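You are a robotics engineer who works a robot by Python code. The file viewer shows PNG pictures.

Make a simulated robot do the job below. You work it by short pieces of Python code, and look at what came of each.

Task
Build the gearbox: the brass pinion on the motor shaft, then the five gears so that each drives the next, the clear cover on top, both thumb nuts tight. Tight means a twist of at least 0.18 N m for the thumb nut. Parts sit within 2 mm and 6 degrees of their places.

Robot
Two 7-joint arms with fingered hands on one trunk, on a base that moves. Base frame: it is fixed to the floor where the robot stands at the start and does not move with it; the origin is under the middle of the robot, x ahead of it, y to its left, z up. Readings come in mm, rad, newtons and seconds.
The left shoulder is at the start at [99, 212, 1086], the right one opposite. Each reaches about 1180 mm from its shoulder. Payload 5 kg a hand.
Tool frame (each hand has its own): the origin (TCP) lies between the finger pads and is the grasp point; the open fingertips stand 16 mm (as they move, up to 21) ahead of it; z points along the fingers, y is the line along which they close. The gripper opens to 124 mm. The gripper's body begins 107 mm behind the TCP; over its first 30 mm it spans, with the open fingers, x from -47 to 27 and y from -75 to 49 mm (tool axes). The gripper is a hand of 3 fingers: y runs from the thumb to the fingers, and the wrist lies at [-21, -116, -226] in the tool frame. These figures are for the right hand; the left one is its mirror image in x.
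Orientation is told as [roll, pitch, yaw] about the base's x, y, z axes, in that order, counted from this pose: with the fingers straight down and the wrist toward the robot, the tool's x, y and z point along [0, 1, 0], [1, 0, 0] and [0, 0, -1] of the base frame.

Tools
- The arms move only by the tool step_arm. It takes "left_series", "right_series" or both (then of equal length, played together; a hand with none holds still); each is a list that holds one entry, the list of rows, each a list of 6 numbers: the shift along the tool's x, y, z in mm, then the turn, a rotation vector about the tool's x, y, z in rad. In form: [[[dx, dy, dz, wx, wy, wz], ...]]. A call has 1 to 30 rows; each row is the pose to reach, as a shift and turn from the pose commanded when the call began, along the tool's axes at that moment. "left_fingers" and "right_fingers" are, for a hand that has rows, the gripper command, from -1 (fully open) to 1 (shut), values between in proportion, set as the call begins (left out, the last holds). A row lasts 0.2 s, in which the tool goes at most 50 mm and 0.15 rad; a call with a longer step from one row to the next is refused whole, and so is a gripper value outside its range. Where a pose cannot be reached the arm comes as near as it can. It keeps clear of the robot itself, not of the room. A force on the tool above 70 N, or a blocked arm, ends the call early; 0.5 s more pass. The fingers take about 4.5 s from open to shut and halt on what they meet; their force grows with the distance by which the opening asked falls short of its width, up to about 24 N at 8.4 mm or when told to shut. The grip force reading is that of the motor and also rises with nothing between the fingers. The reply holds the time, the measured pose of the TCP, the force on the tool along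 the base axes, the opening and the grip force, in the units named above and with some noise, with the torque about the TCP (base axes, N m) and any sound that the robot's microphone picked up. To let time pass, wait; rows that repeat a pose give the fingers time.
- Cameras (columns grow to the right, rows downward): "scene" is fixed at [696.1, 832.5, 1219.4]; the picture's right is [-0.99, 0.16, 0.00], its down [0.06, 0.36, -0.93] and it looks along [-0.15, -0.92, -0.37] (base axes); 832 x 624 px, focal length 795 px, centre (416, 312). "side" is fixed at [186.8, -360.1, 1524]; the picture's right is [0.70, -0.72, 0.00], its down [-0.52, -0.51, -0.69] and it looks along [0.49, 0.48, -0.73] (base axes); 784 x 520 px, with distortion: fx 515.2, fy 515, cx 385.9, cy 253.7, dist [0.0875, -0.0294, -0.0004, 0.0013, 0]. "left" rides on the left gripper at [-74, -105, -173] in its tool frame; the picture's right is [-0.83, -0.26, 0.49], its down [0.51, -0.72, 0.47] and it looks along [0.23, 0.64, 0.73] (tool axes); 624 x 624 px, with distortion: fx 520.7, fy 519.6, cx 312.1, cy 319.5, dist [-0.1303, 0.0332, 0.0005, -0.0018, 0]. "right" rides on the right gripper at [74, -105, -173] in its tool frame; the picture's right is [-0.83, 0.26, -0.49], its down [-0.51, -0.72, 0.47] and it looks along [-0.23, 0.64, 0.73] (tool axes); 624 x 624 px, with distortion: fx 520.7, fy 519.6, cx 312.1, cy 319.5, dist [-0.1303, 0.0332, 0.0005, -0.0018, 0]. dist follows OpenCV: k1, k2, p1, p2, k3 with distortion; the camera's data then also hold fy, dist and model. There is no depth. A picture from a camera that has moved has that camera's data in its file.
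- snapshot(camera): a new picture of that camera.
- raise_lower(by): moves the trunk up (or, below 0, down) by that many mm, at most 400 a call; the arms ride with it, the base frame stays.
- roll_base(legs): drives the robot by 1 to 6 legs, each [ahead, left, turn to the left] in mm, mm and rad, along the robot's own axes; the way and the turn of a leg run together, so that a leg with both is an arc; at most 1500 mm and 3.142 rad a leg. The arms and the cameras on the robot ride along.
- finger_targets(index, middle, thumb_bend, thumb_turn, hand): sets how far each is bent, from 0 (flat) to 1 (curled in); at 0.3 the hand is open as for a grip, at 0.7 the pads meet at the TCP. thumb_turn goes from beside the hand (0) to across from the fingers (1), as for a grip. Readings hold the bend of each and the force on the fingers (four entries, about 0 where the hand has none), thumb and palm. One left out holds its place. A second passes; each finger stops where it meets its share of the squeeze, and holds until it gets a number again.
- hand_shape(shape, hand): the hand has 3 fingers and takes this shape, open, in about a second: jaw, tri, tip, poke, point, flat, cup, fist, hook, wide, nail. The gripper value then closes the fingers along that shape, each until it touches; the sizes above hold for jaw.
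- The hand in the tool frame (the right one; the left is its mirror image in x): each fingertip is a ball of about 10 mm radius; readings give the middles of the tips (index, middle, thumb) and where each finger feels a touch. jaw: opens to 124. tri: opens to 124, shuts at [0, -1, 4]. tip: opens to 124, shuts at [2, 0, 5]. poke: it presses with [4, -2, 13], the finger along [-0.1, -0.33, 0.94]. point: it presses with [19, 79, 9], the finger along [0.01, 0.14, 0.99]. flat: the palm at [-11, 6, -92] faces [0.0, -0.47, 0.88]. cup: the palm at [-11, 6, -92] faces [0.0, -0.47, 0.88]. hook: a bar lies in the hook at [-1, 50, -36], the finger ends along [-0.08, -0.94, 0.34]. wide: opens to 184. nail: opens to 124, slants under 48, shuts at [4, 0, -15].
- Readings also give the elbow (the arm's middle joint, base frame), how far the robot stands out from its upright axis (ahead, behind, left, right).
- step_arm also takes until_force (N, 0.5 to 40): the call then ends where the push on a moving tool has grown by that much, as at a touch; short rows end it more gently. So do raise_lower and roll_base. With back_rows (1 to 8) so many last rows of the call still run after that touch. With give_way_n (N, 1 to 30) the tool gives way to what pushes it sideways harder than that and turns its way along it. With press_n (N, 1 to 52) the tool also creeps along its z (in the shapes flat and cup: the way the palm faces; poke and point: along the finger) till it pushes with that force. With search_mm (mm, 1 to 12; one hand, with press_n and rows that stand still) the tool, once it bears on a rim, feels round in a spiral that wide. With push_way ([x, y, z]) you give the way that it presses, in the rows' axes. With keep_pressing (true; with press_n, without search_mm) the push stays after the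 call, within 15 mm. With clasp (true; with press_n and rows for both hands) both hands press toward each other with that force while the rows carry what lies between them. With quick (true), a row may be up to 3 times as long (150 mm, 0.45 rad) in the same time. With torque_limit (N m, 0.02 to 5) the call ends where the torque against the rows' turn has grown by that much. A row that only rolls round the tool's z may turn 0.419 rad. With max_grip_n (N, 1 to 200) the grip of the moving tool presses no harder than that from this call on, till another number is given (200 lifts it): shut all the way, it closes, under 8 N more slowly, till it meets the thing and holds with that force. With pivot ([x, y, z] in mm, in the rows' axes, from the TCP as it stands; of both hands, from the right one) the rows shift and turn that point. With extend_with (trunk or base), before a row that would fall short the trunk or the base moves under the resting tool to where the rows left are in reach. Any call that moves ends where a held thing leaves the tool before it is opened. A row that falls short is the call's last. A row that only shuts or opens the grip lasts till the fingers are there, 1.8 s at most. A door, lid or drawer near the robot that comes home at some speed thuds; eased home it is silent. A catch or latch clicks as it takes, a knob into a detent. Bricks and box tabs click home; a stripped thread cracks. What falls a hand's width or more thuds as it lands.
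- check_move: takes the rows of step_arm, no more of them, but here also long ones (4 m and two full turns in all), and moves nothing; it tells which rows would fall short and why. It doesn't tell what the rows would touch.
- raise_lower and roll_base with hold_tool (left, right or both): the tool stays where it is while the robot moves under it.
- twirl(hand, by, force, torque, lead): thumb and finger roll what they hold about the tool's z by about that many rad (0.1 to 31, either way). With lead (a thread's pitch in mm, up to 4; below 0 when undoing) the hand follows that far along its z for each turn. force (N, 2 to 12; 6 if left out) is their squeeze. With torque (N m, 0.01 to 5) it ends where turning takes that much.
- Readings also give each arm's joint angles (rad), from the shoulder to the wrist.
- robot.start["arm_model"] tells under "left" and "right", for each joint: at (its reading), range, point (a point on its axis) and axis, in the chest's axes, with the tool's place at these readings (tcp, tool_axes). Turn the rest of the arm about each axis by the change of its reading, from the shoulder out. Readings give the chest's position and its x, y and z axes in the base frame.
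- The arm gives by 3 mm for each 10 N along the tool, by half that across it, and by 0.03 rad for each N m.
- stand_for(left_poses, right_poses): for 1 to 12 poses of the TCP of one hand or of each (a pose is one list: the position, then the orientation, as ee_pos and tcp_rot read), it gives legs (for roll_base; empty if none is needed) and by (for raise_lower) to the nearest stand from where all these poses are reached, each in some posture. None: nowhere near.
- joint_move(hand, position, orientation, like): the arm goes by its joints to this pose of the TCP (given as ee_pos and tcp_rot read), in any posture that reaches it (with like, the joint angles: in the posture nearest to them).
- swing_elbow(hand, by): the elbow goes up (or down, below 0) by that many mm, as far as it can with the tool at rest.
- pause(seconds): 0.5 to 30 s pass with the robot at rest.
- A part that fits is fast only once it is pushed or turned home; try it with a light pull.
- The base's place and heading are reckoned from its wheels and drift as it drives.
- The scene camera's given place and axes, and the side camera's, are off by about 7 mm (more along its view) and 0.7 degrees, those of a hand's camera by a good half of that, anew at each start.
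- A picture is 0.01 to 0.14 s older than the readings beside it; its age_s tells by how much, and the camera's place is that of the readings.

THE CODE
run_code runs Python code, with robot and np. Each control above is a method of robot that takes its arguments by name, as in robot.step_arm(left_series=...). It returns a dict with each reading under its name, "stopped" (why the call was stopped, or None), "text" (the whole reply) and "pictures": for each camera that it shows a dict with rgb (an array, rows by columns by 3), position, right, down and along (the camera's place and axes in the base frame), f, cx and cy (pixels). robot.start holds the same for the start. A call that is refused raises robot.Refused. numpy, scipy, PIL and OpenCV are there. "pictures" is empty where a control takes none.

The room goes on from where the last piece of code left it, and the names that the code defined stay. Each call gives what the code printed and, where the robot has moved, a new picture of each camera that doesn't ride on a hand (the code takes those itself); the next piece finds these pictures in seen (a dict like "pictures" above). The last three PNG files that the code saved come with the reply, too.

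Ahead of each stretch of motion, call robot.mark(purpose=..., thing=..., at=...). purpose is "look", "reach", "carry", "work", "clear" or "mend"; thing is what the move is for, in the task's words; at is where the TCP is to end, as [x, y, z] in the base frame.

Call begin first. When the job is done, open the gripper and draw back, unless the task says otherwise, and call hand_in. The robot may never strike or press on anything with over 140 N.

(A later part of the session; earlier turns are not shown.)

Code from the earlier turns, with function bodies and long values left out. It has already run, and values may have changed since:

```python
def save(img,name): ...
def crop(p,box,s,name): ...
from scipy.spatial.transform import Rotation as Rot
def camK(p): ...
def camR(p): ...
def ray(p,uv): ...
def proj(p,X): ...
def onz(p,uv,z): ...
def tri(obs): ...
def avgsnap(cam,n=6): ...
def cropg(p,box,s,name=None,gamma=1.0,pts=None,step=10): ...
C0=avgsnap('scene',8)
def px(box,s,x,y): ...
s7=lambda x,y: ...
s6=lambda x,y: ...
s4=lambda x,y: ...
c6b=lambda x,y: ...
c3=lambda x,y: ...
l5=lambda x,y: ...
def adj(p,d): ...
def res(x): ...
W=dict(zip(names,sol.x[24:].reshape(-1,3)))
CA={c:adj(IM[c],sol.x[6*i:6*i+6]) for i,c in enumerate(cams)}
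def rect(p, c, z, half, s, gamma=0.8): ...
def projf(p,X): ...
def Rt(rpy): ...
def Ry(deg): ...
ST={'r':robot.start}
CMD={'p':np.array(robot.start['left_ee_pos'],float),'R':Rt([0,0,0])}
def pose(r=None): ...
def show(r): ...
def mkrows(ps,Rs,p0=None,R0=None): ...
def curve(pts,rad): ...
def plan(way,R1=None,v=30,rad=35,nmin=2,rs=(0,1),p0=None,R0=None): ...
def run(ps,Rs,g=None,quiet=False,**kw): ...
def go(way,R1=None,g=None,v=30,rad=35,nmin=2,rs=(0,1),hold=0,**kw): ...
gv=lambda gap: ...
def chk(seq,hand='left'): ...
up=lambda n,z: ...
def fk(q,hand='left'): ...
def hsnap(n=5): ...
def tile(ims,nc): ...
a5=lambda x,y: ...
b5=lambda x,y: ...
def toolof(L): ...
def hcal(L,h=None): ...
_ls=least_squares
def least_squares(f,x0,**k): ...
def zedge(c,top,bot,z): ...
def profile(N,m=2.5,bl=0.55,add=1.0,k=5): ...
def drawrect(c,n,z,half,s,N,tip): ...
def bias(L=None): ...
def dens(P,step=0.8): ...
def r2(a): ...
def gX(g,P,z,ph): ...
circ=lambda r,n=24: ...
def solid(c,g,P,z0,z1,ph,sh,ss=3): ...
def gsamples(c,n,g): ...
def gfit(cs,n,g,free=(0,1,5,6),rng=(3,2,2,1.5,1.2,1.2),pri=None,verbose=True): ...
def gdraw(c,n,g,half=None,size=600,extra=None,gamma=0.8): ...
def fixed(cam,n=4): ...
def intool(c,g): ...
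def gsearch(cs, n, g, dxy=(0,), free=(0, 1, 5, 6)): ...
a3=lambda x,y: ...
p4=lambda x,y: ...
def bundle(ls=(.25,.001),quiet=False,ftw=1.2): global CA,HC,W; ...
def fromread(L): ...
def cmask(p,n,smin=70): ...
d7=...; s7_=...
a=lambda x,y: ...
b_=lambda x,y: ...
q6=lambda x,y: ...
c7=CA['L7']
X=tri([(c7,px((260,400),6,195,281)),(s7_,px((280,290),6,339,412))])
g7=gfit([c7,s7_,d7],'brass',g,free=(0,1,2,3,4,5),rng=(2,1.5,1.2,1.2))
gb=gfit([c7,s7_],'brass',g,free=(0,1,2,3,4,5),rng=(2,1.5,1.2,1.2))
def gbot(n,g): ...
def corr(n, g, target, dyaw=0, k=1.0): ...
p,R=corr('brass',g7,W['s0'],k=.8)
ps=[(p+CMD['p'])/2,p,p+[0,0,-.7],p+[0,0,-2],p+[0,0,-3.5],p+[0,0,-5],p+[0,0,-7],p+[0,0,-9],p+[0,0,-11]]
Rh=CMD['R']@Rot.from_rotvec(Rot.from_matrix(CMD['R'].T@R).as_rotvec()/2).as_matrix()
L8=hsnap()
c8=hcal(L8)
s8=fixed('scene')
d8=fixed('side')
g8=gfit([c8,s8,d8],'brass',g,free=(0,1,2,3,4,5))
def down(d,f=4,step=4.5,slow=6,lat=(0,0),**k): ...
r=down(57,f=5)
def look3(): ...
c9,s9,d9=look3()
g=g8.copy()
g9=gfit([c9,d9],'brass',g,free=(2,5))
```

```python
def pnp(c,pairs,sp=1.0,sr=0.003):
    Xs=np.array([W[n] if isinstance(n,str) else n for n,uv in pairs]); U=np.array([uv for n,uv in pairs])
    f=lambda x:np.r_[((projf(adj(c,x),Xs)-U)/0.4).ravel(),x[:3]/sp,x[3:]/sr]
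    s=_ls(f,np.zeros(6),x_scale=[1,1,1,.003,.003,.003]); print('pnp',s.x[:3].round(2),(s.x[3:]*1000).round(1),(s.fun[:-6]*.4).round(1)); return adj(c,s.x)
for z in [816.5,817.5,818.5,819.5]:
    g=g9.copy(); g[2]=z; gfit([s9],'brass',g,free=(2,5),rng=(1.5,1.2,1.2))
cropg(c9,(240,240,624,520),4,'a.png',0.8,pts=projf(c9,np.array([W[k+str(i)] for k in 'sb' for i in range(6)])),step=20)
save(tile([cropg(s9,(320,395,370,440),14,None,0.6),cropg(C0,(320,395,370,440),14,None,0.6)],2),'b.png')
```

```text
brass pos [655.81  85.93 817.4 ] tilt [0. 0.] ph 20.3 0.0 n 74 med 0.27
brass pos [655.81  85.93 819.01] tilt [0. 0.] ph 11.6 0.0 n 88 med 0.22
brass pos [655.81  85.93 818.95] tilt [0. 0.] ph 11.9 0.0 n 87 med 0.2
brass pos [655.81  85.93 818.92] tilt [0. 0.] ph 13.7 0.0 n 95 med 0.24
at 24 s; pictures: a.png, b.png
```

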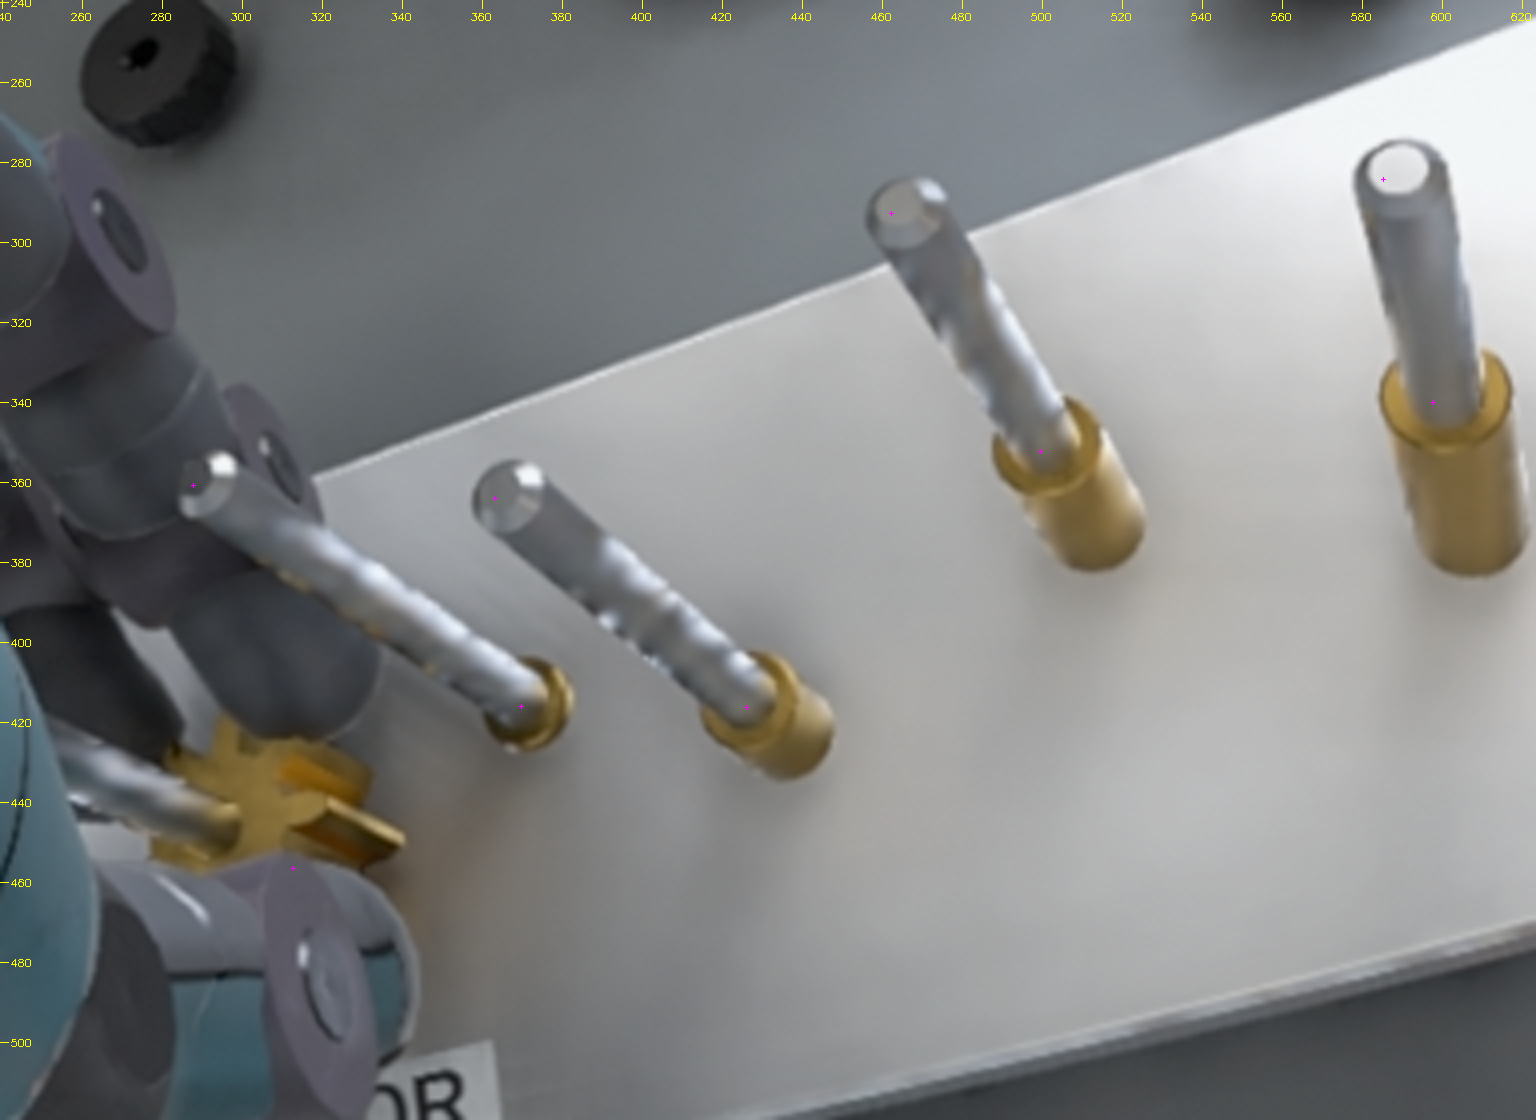

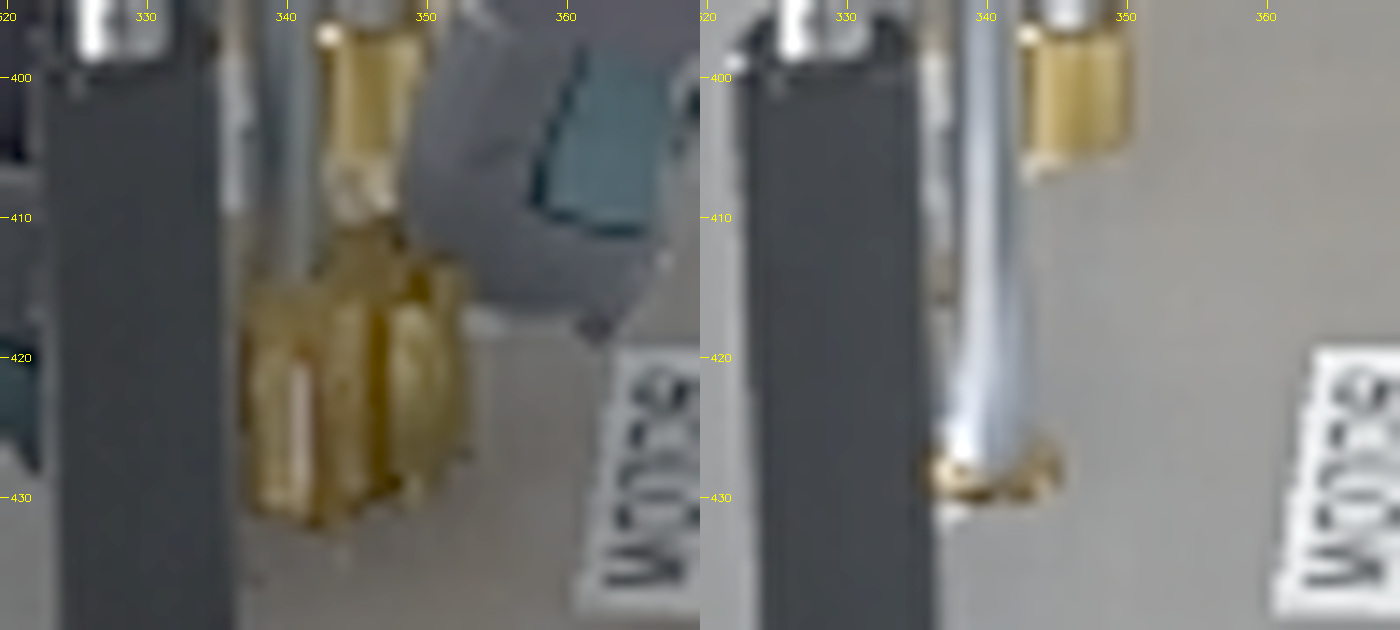

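```python
q=lambda x,y:px((240,240),4,x,y)
prs=[('s1',q(201,482)),('s2',q(501,493)),('s3',q(901,207)),('s4',q(1398,168)),('b1',q(524,702)),('b2',q(749,701)),('b3',q(1047,445)),('b4',q(1445,397)),('nut1',q(141,52))]
c9p=pnp(c9,prs); g9=gfit([c9p],'brass',g9,free=(2,5))
robot.mark(purpose='work',thing='brass pinion',at=[655.,79.,822.])
r=run([CMD['p']]*4,[CMD['R']]*4,press_n=10); print(r.get('left_mean force'),r.get('left_touch'))
def extra(r): print([l for l in r['text'].split('\n') if not l.startswith(('left_','right_','time_s','trunk','robot x','stands','chest','left joints'))])
extra(r)
c10,s10,d10=look3()
for z in [816.5,817.5,818.5]:
    g=g9.copy(); g[2]=z; gfit([s10],'brass',g,free=(2,5),rng=(1.5,1.2,1.2))
cropg(c10,(240,240,624,520),4,'a.png',0.8,step=20)
save(tile([cropg(s9,(320,395,370,440),14,None,0.6),cropg(s10,(320,395,370,440),14,None,0.6)],2),'b.png')
```

```text
pnp [ 0.54  0.77 -0.54] [0.4 1.8 0.5] [-0.8 -0.7  0.2 -0.1 -0.1 -0.3 -0.3  0.8  0.4 -0.   0.8  0.4  0.3  0.2
 -0.2 -0.4 -0.3  0.2]
brass pos [655.81  85.93 817.81] tilt [0. 0.] ph 17.3 0.0 n 101 med 0.23
t 25.0 stop None pos [656.0, 80.1, 819.7] rot [1.95 1.38 3.04] F [0.7, -0.3, 4.2] T [0.03, -0.04, 0.01] gap 16.6 grip 7.6 ff [4.5, 4.0, 0.0, 0.0, 5.3, 0.1] tips [[-8.9, 12.7, 5.0], [15.5, 16.6, 3.5], [0.3, -19.3, 2.7]]
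[1.08, -0.3, 4.86] [[-3.7, 8.2, 3.8], [10.4, 12.2, 4.0], [0.4, -12.4, 2.9]]
[]
brass pos [655.81  85.93 816.35] tilt [0. 0.] ph 26.3 0.0 n 87 med 0.21
brass pos [655.81  85.93 818.87] tilt [0. 0.] ph 11.8 0.0 n 88 med 0.3
brass pos [655.81  85.93 818.9 ] tilt [0. 0.] ph 11.4 0.0 n 92 med 0.29
at 25 s; pictures: scene, side, a.png, b.png
```

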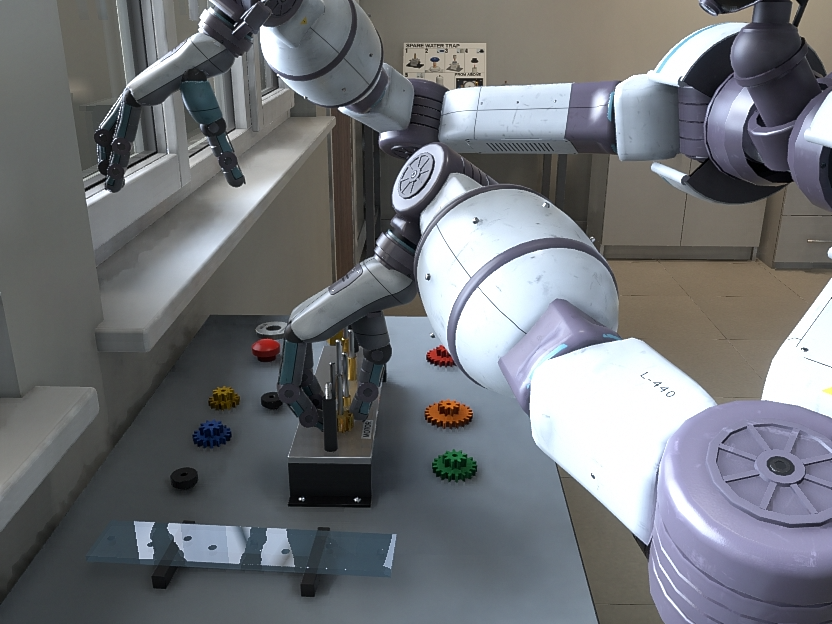

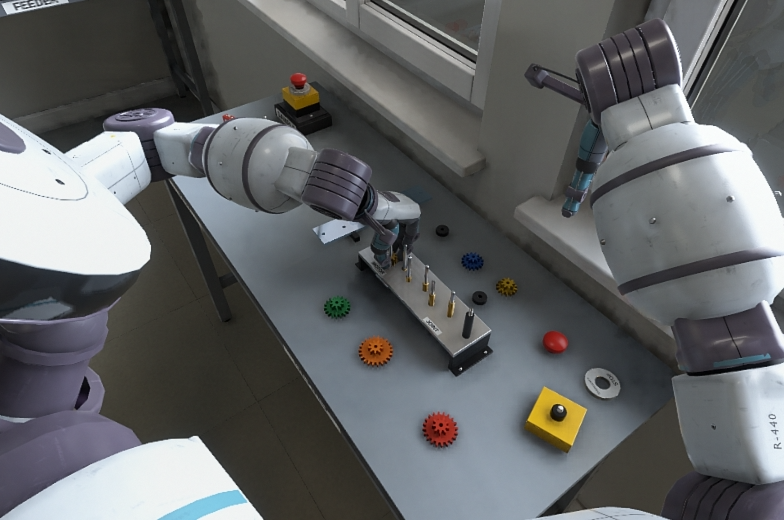

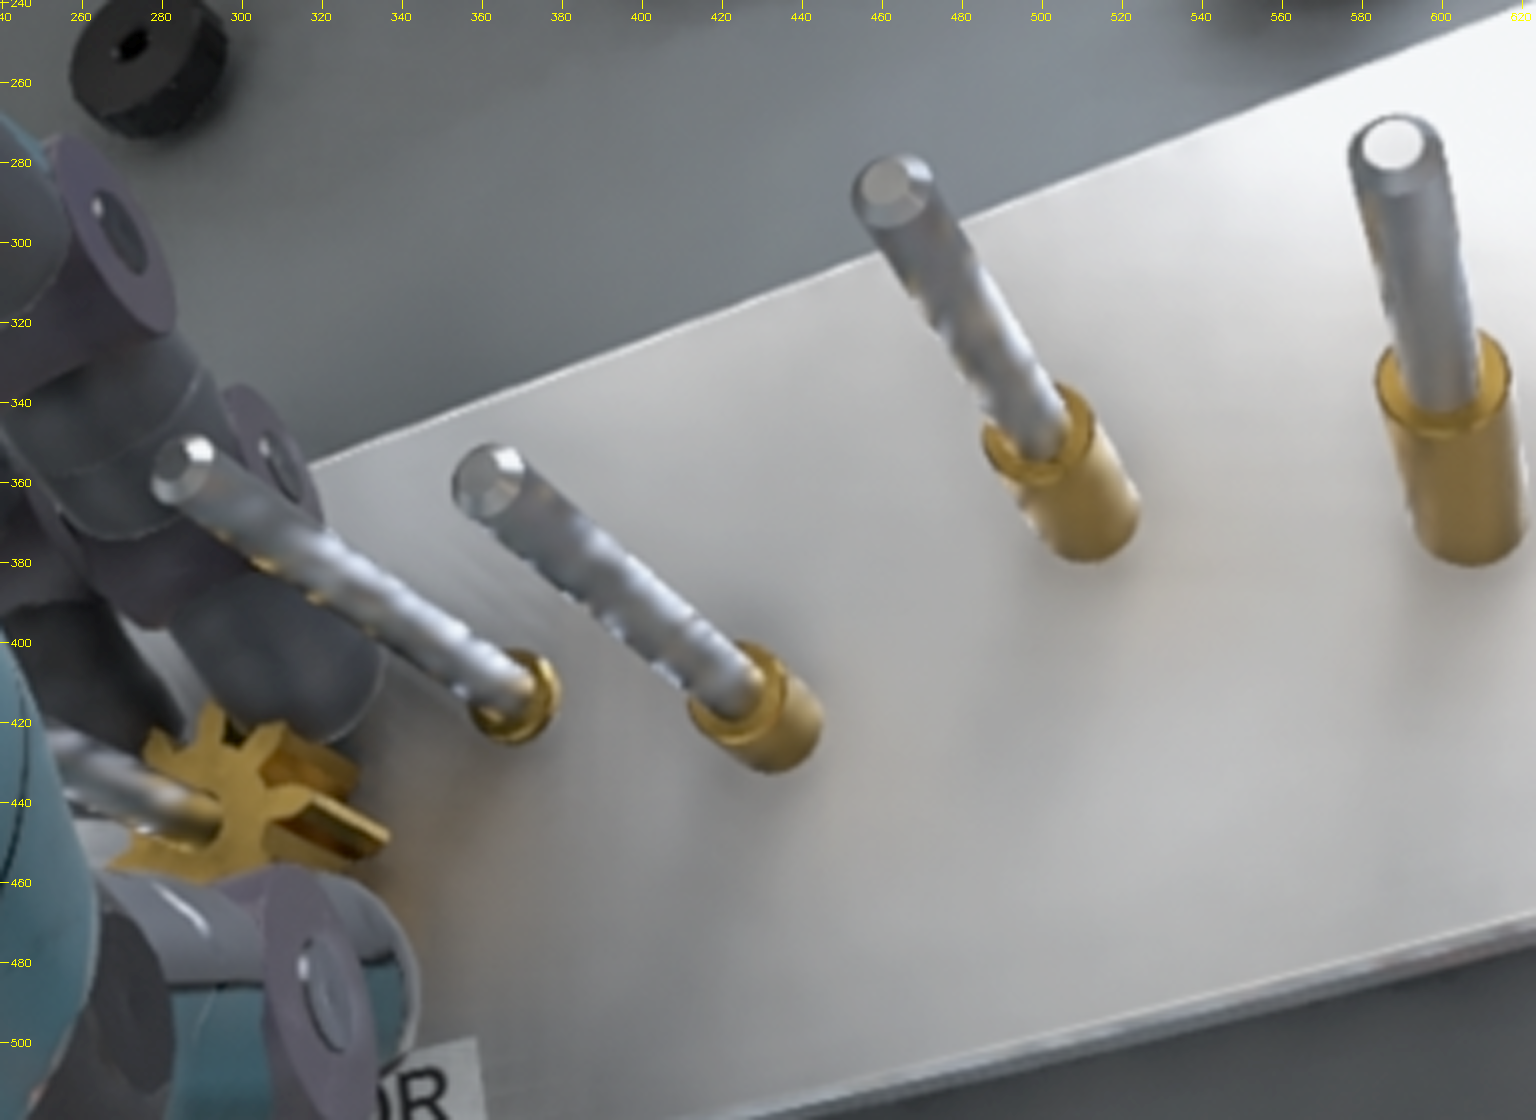

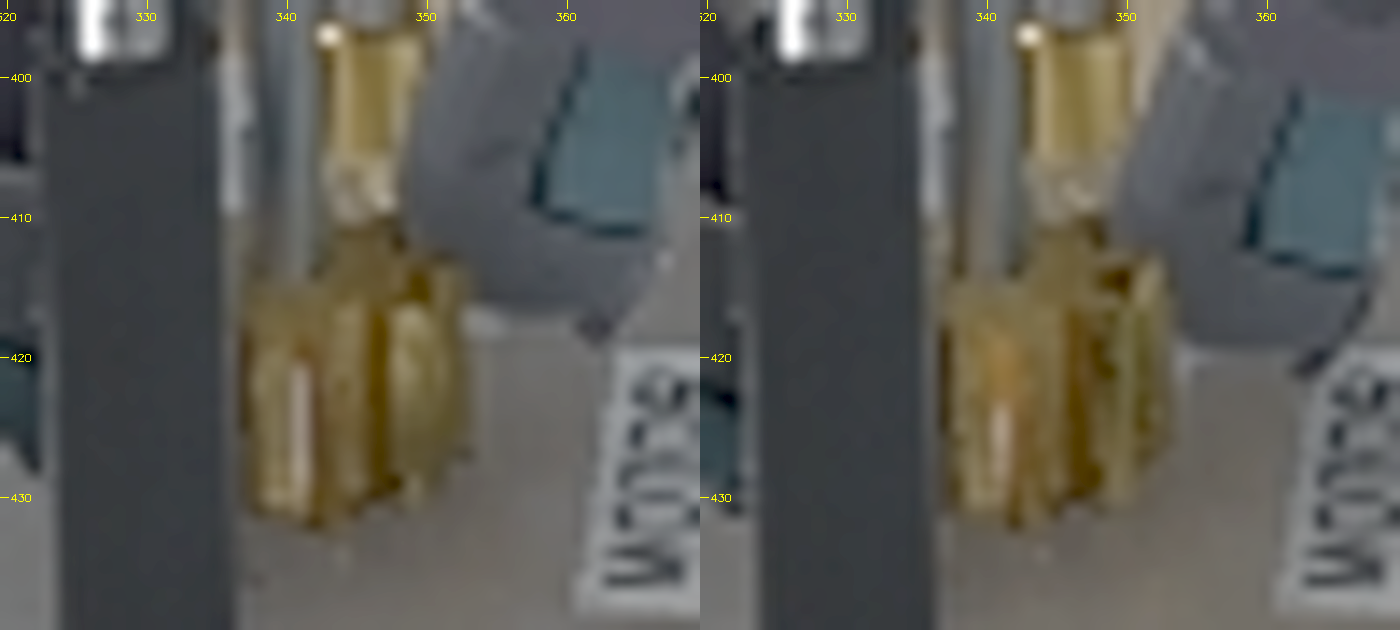

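```python
r=robot.pause(seconds=0.8); ST['r']=r; show(r); print(r.get('left_mean force'),r.get('left_touch'))
c11=hcal(hsnap())
save(tile([cropg(c,(260,400,350,480),8,None,0.8) for c in [c10,c11]],2),'a.png')
```

```text
t 25.8 stop None pos [655.9, 79.9, 819.7] rot [1.95 1.38 3.04] F [1.0, -0.3, 4.9] T [-0.03, 0.0, 0.04] gap 15.7 grip 5.7 ff [5.6, 4.7, 0.0, 0.0, 6.2, 0.0] tips [[-8.4, 13.8, 4.6], [15.5, 16.6, 3.5], [0.3, -19.3, 2.7]]
[0.7, 0.02, 4.38] [[-3.8, 8.8, 4.8], [10.1, 12.2, 3.4], [-0.3, -12.1, 3.2]]
at 26 s; pictures: scene, side, a.png
```

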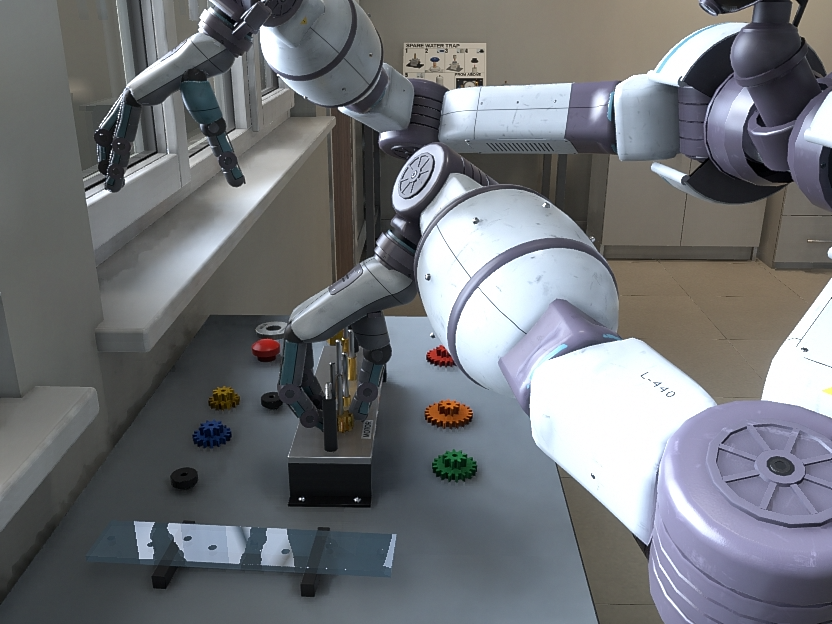

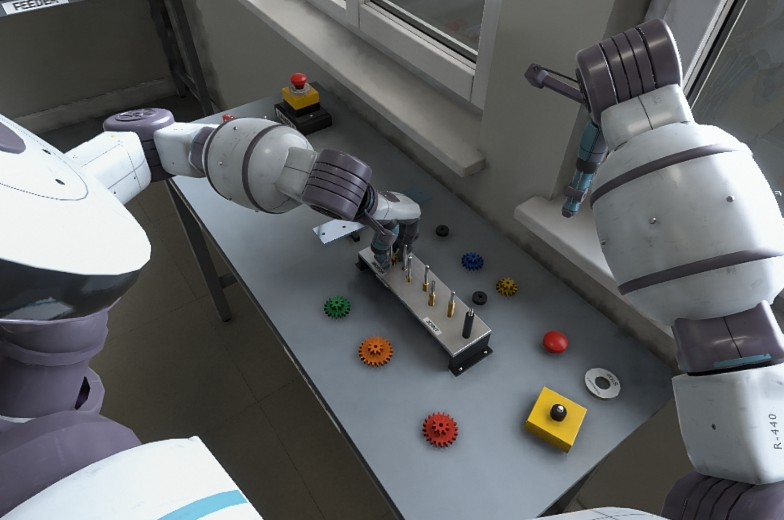

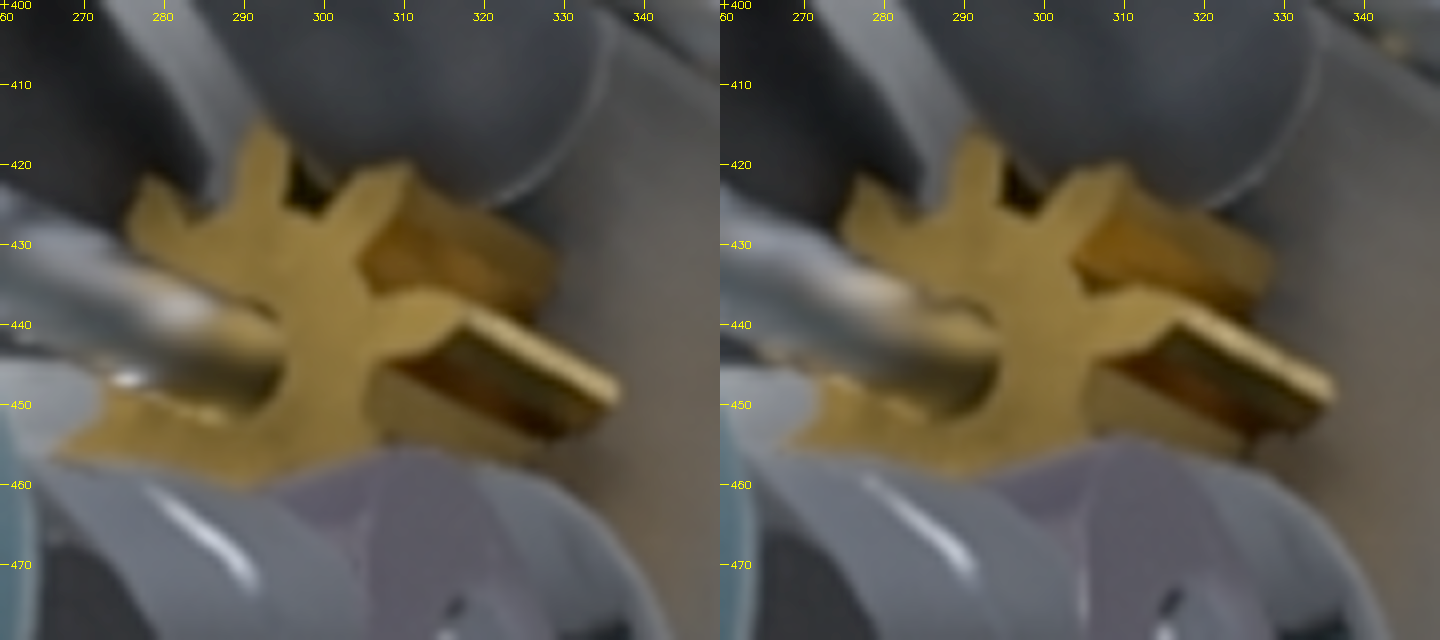

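```python
print('sill',tri([(CA['S0'],s4(900,152)),(CA['C0'],c3(232,152)),(CA['L7'],px((150,0),2,484,137)),(CA['L1'],(100,103))]))
print('sill2',tri([(CA['C0'],(97,389)),(CA['L7'],px((150,0),2,143,305)),(CA['L0'],(558,140))]))
GO=np.array([5.2,-0.5,0]); yaw=-77.5
robot.mark(purpose='clear',thing='brass pinion',at=[656.,80.,895.])
r=run([CMD['p']+[0,0,1]],[CMD['R']],g=gv(32))
CMD['p'],CMD['R']=pose()
tgt=up('blue',788)-Ry(yaw)@GO
p=CMD['p']
way=[np.r_[p[:2],880],np.r_[p[:2],912],np.r_[tgt[:2]-[15,0],912],np.r_[tgt[:2],840],tgt]
ps,Rs=plan(way,Ry(yaw),v=36,rad=35,rs=(.2,.68))
t=robot.check_move(left_series=[mkrows(ps,Rs)])['text']; print(len(ps),t)
if t.startswith('every'):
    robot.mark(purpose='reach',thing='blue gear',at=[float(x) for x in np.r_[tgt[:2],772]])
    r=run(ps,Rs)
    c,s,d=look3()
    g=gsearch([c],'blue',np.r_[W['blue'],0,0,0,0],dxy=np.arange(-3,3.1,1)); print(intool(c,g),c['t']); gh=g
    gb=gsearch([d],'brass',np.r_[W['s0'][:2],817.6,0,0,0,0],free=(2,5)); gb2=gsearch([s],'brass',np.r_[W['s0'][:2],817.6,0,0,0,0],free=(2,5))
    save(tile([gdraw(c,'blue',g),gdraw(d,'brass',gb),gdraw(s,'brass',gb2)],3),'a.png')
```

```text
sill (array([863.5155559 , -32.39618935, 878.17283503]), [1.3049662553925723, 0.9752959301050498, 2.0634761384627835, 3.1555899492359227])
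sill2 (array([894.12319128, 100.07330161, 873.0545585 ]), [3.38237088648248, 8.425489844816932, 7.715856933773546])
t 28.1 stop None pos [655.1, 79.7, 819.1] rot [1.89 1.49 3.09] F [0.2, 0.2, 0.1] T [0.01, 0.03, -0.03] gap 31.9 grip 0.1 ff [0.1, 0.0, 0.0, 0.0, 0.0, 0.0] tips [[-8.7, 26.2, 5.2], [15.3, 25.6, 4.3], [0.8, -26.7, 3.2]]
30 every row is in reach
left fingertips at the last pose, as now bent (base frame): [[792.0, -31.0, 782.0], [816.0, -25.0, 782.0], [789.0, 23.0, 784.0]]
Traceback (most recent call last):
  File "code32", line 15, in <module>
    r=run(ps,Rs)
  File "code6", line 38, in run
    r=robot.step_arm(**a); ST['r']=r; LOG.append({k:v for k,v in r.items() if k!='pictures'})
Refused: row 14 steps farther than a row can; nothing moved
at 28 s; pictures: scene, side
```

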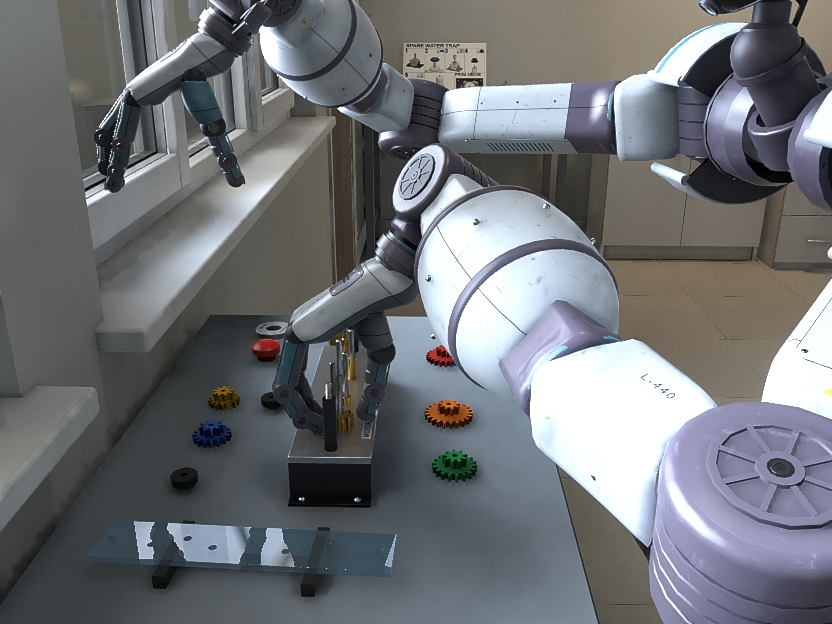

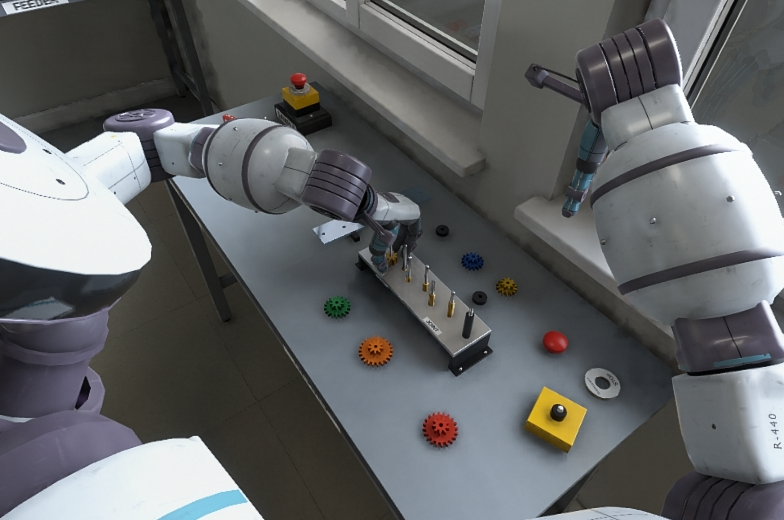

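```python
def plan(way,R1=None,v=30,rad=35,nmin=2,rs=(0,1),p0=None,R0=None,ramp=(3,4),wmax=0.135):
    p0=CMD['p'] if p0 is None else p0; R0=CMD['R'] if R0 is None else R0
    R1=R0 if R1 is None else R1
    c=curve([p0]+list(way),rad); s=np.r_[0,np.cumsum(np.linalg.norm(np.diff(c,axis=0),axis=1))]+np.arange(len(c))*1e-9
    w=Rot.from_matrix(R0.T@R1).as_rotvec(); u=np.linspace(0,1,400)
    k=np.clip((u-rs[0])/(rs[1]-rs[0]),0,1)
    if rs!=(0,1): k=.5*k+.5*k*k*(3-2*k)
    cost=np.r_[0,np.cumsum(((np.diff(u)*s[-1]/v)**3+(np.diff(k)*np.linalg.norm(w)/wmax)**3)**(1/3))]
    for n in range(nmin,80):
        t=np.arange(n)+.5; sp=np.minimum(1,np.minimum(t/ramp[0],(n-t)/ramp[1]))
        if sp.sum()>=cost[-1]: break
    uu=np.interp(np.cumsum(sp)/sp.sum()*cost[-1],cost,u)
    ps=[np.array([np.interp(x*s[-1],s,c[:,j]) for j in range(3)]) for x in uu]
    return ps,[R0@Rot.from_rotvec(w*np.interp(x,u,k)).as_matrix() for x in uu]
cA=hcal(hsnap())
ps,Rs=plan(way,Ry(yaw),v=36,rad=35,rs=(.21,.68))
t=robot.check_move(left_series=[mkrows(ps,Rs)])['text']; print(len(ps),t)
if t.startswith('every'):
    robot.mark(purpose='reach',thing='blue gear',at=[float(x) for x in np.r_[tgt[:2],772]])
    r=run(ps,Rs)
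    c,s,d=look3()
    g=gsearch([c],'blue',np.r_[W['blue'],0,0,0,0],dxy=np.arange(-3,3.1,1)); print(intool(c,g),c['t']); gh=g
    gb=gsearch([d],'brass',np.r_[W['s0'][:2],817.6,0,0,0,0],free=(2,5)); gb2=gsearch([s],'brass',np.r_[W['s0'][:2],817.6,0,0,0,0],free=(2,5)); gb3=gsearch([cA],'brass',np.r_[W['s0'][:2],817.6,0,0,0,0],dxy=(-1,0,1))
    save(tile([gdraw(c,'blue',g),gdraw(d,'brass',gb),gdraw(s,'brass',gb2)],3),'a.png')
```

```text
20 every row is in reach
left fingertips at the last pose, as now bent (base frame): [[792.0, -31.0, 782.0], [816.0, -25.0, 782.0], [789.0, 23.0, 784.0]]
t 32.5 stop None pos [795.5, -3.1, 788.1] rot [  0.11   0.23 -77.58] F [0.3, 0.3, -0.2] T [0.0, 0.0, -0.03] gap 32.7 grip 0.2 ff [0.0, 0.0, 0.0, 0.0, 0.1, 0.0] tips [[-8.7, 26.2, 5.2], [15.3, 25.6, 4.3], [0.8, -26.7, 3.2]]
blue pos [801.18  -1.64 769.51] tilt [0. 0.] ph 16.8 1.9 n 403 med 0.17
(array([ 5.0166041 ,  0.45253598, 18.32647542]), array([ 0.00295365, -0.00375145, -0.9999886 ])) [796.1431483   -2.35756328 787.82695909]
brass pos [655.81  85.93 818.14] tilt [0. 0.] ph 11.8 0.0 n 164 med 0.29
brass pos [655.81  85.93 817.6 ] tilt [0. 0.] ph 0.0 0.0 n 2 med 0.0
brass pos [654.74  86.71 817.6 ] tilt [0. 0.] ph 15.8 0.0 n 203 med 0.21
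at 33 s; pictures: scene, side, a.png
```

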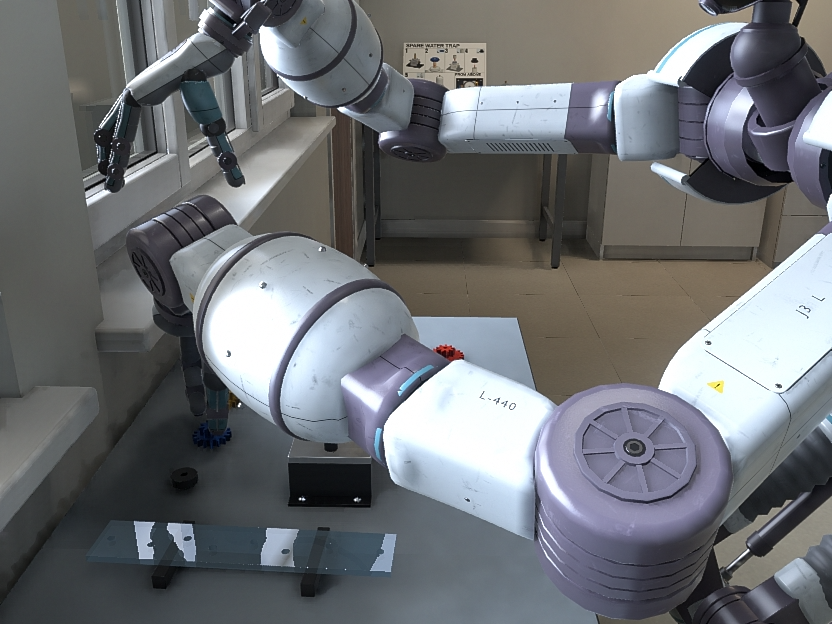

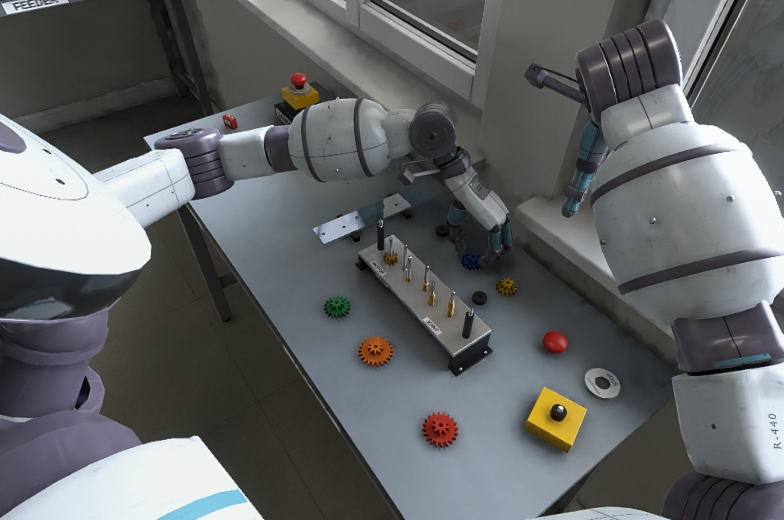

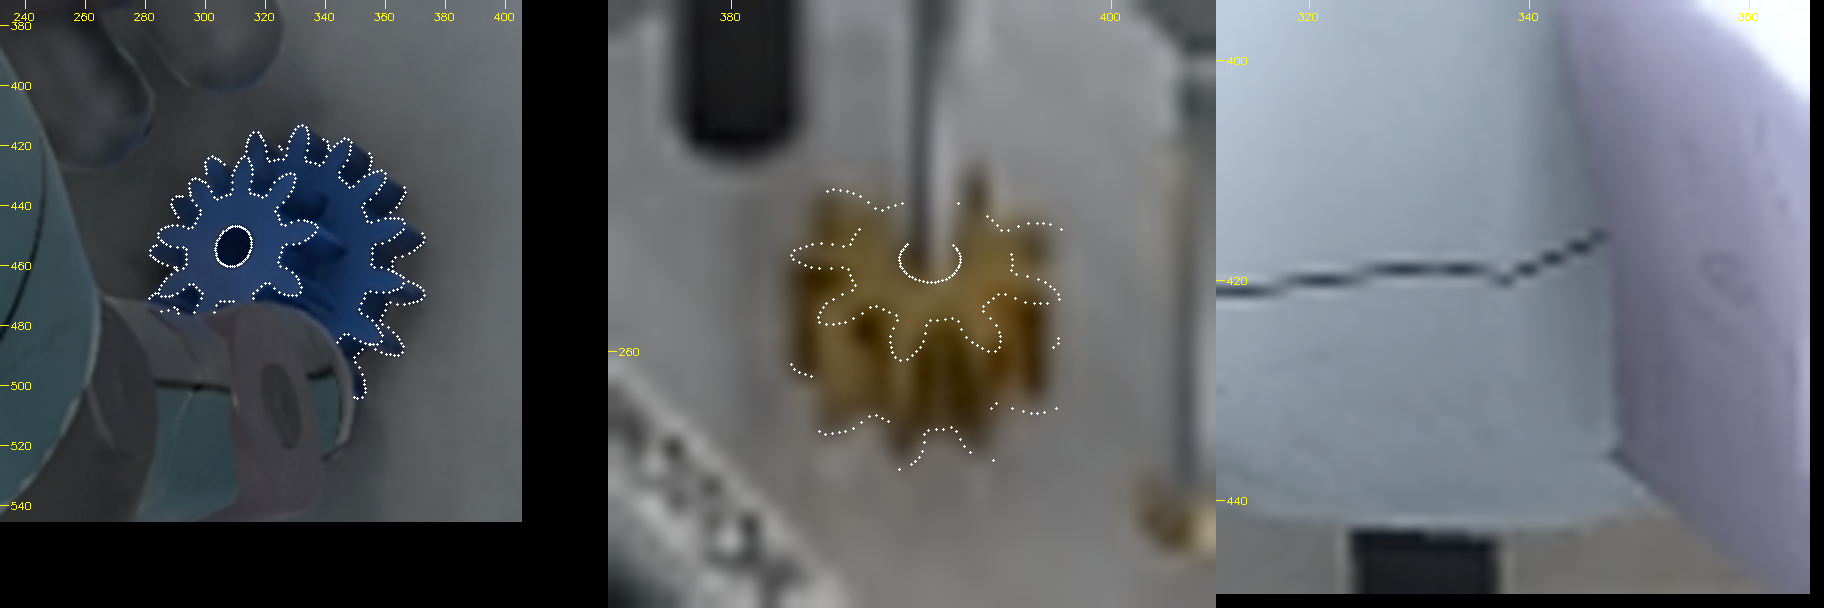

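```python
pt=intool(c,gh)[0]
dl=c['Rt']@(pt-np.array([5.2,-0.3,2.0]))
r=go([CMD['p']+dl],v=5,until_force=4); print(r.get('left_touch'))
r=run([CMD['p']]*3,[CMD['R']]*3,g=gv(13.5),max_grip_n=14); print(r.get('left_touch'),r.get('left_mean force'))
c,s,d=look3()
g=gsearch([c],'blue',gh,dxy=np.arange(-3,3.1,1)); print(intool(c,g),c['t']); gh=g
gs=gsearch([s],'blue',gh,dxy=np.arange(-2,2.1,1))
save(tile([gdraw(c,'blue',g),gdraw(s,'blue',gs),gdraw(d,'blue',gs)],3),'a.png')
```

```text
t 34.2 stop None pos [794.2, -3.7, 771.3] rot [  0.11   0.23 -77.58] F [1.5, 0.5, -1.1] T [-0.04, 0.0, -0.02] gap 32.7 grip 0.0 ff [0.1, 0.0, 0.1, 0.0, 0.1, 0.1] tips [[-8.7, 26.2, 5.2], [15.3, 25.6, 4.3], [0.8, -26.7, 3.2]]
None
t 35.5 stop None pos [794.2, -4.6, 771.9] rot [  0.11   0.11 -77.58] F [-0.7, 0.3, 3.2] T [-0.04, -0.02, -0.01] gap 22.6 grip 13.9 ff [5.7, 6.1, 0.0, 0.0, 12.7, 0.0] tips [[-8.0, 16.5, 4.2], [15.0, 22.7, 5.2], [-0.9, -20.2, 2.8]]
[[-4.3, 18.0, 15.1], [11.5, 19.3, 15.4], [1.5, -15.2, 6.3]] [-0.16, 0.13, 1.64]
blue pos [ 8.0092e+02 -2.6000e-01  7.6951e+02] tilt [0. 0.] ph 20.5 5.2 n 273 med 0.23
(array([ 6.7390012 , -1.42100882,  3.65635369]), array([ 0.00475589, -0.0011051 , -0.99998808])) [794.63676489  -3.12544984 773.13650198]
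blue pos [799.94  -0.97 769.51] tilt [0. 0.] ph 20.8 5.2 n 237 med 0.18
at 36 s; pictures: scene, side, a.png
```

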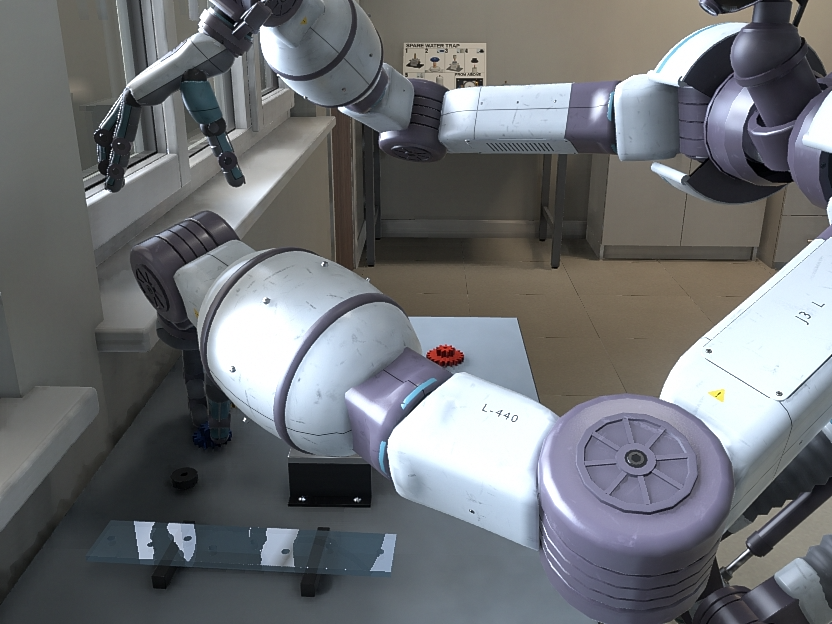

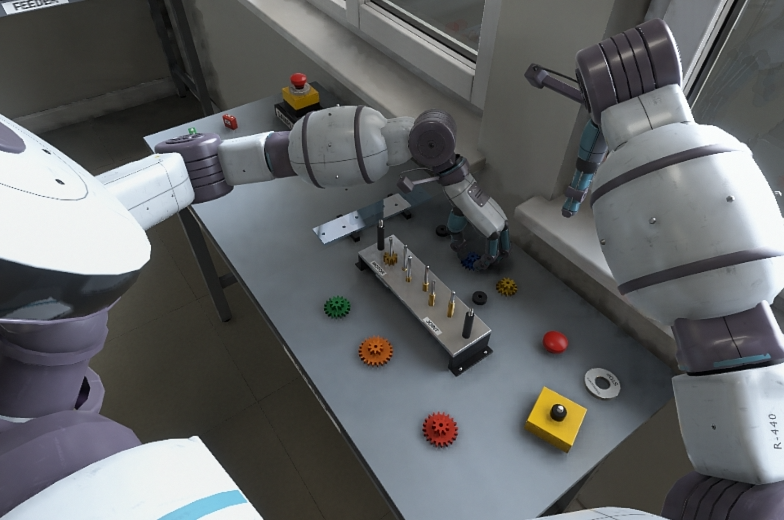

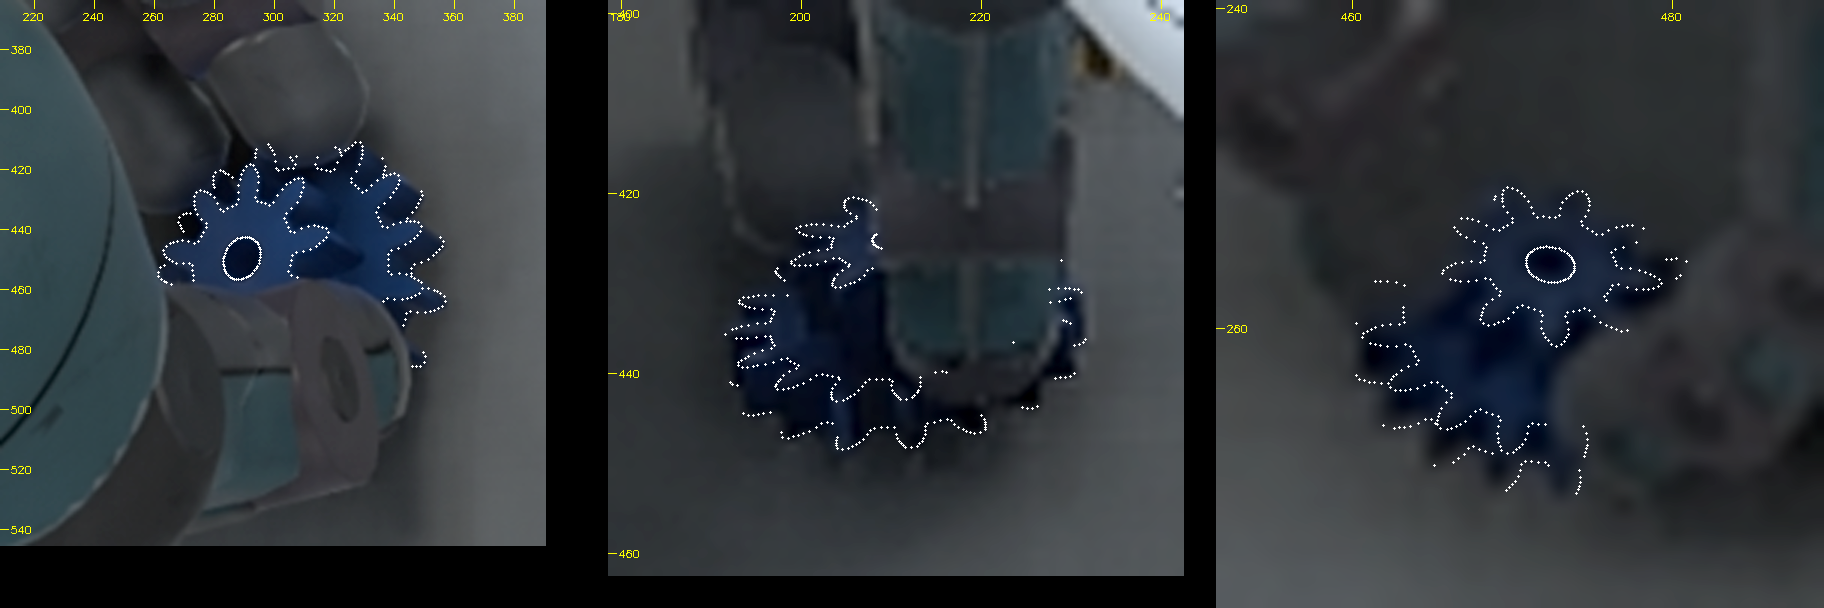

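```python
robot.mark(purpose='mend',thing='blue gear',at=[795.,-4.,782.])
p=CMD['p'].copy()
r=run([p,p+[0,0,4],p+[0,0,10]],[CMD['R']]*3,g=gv(36),quiet=True)
r=robot.hand_shape(shape='nail',hand='left'); ST['r']=r; show(r); extra(r)
r=run([CMD['p']]*2,[CMD['R']]*2,g=gv(34)); print(r['left_bend'])
c,s,d=look3()
T=c['t']+np.array(r['left_fingertips'])@c['Rt'].T
save(tile([cropg(c,(180,290,420,560),4,None,0.6,pts=projf(c,T),step=20),cropg(d,(430,190,530,300),10,None,0.6,pts=projf(d,T))],2),'a.png')
```

```text
t 38.0 stop None pos [794.5, -4.9, 780.7] rot [  0.11   0.23 -77.58] F [-0.4, 0.2, -0.9] T [0.0, 0.0, -0.02] gap 121.6 grip 0.1 ff [0.0, 0.1, 0.0, 0.1, 0.0, 0.0] tips [[-1.1, 71.1, 2.6], [13.2, -5.3, -52.0], [-0.7, -70.2, 3.4]]
[]
t 40.3 stop None pos [794.5, -4.9, 780.6] rot [  0.11   0.23 -77.58] F [-0.2, 0.2, 0.5] T [0.03, -0.01, -0.03] gap 34.9 grip 0.1 ff [0.0, 0.0, 0.0, 0.0, 0.0, 0.0] tips [[-4.2, 26.4, -14.7], [13.4, -3.4, -56.9], [-3.2, -27.5, -16.8]]
[0.7, 0.93, 0.5, 1.0]
at 40 s; pictures: scene, side, a.png
```

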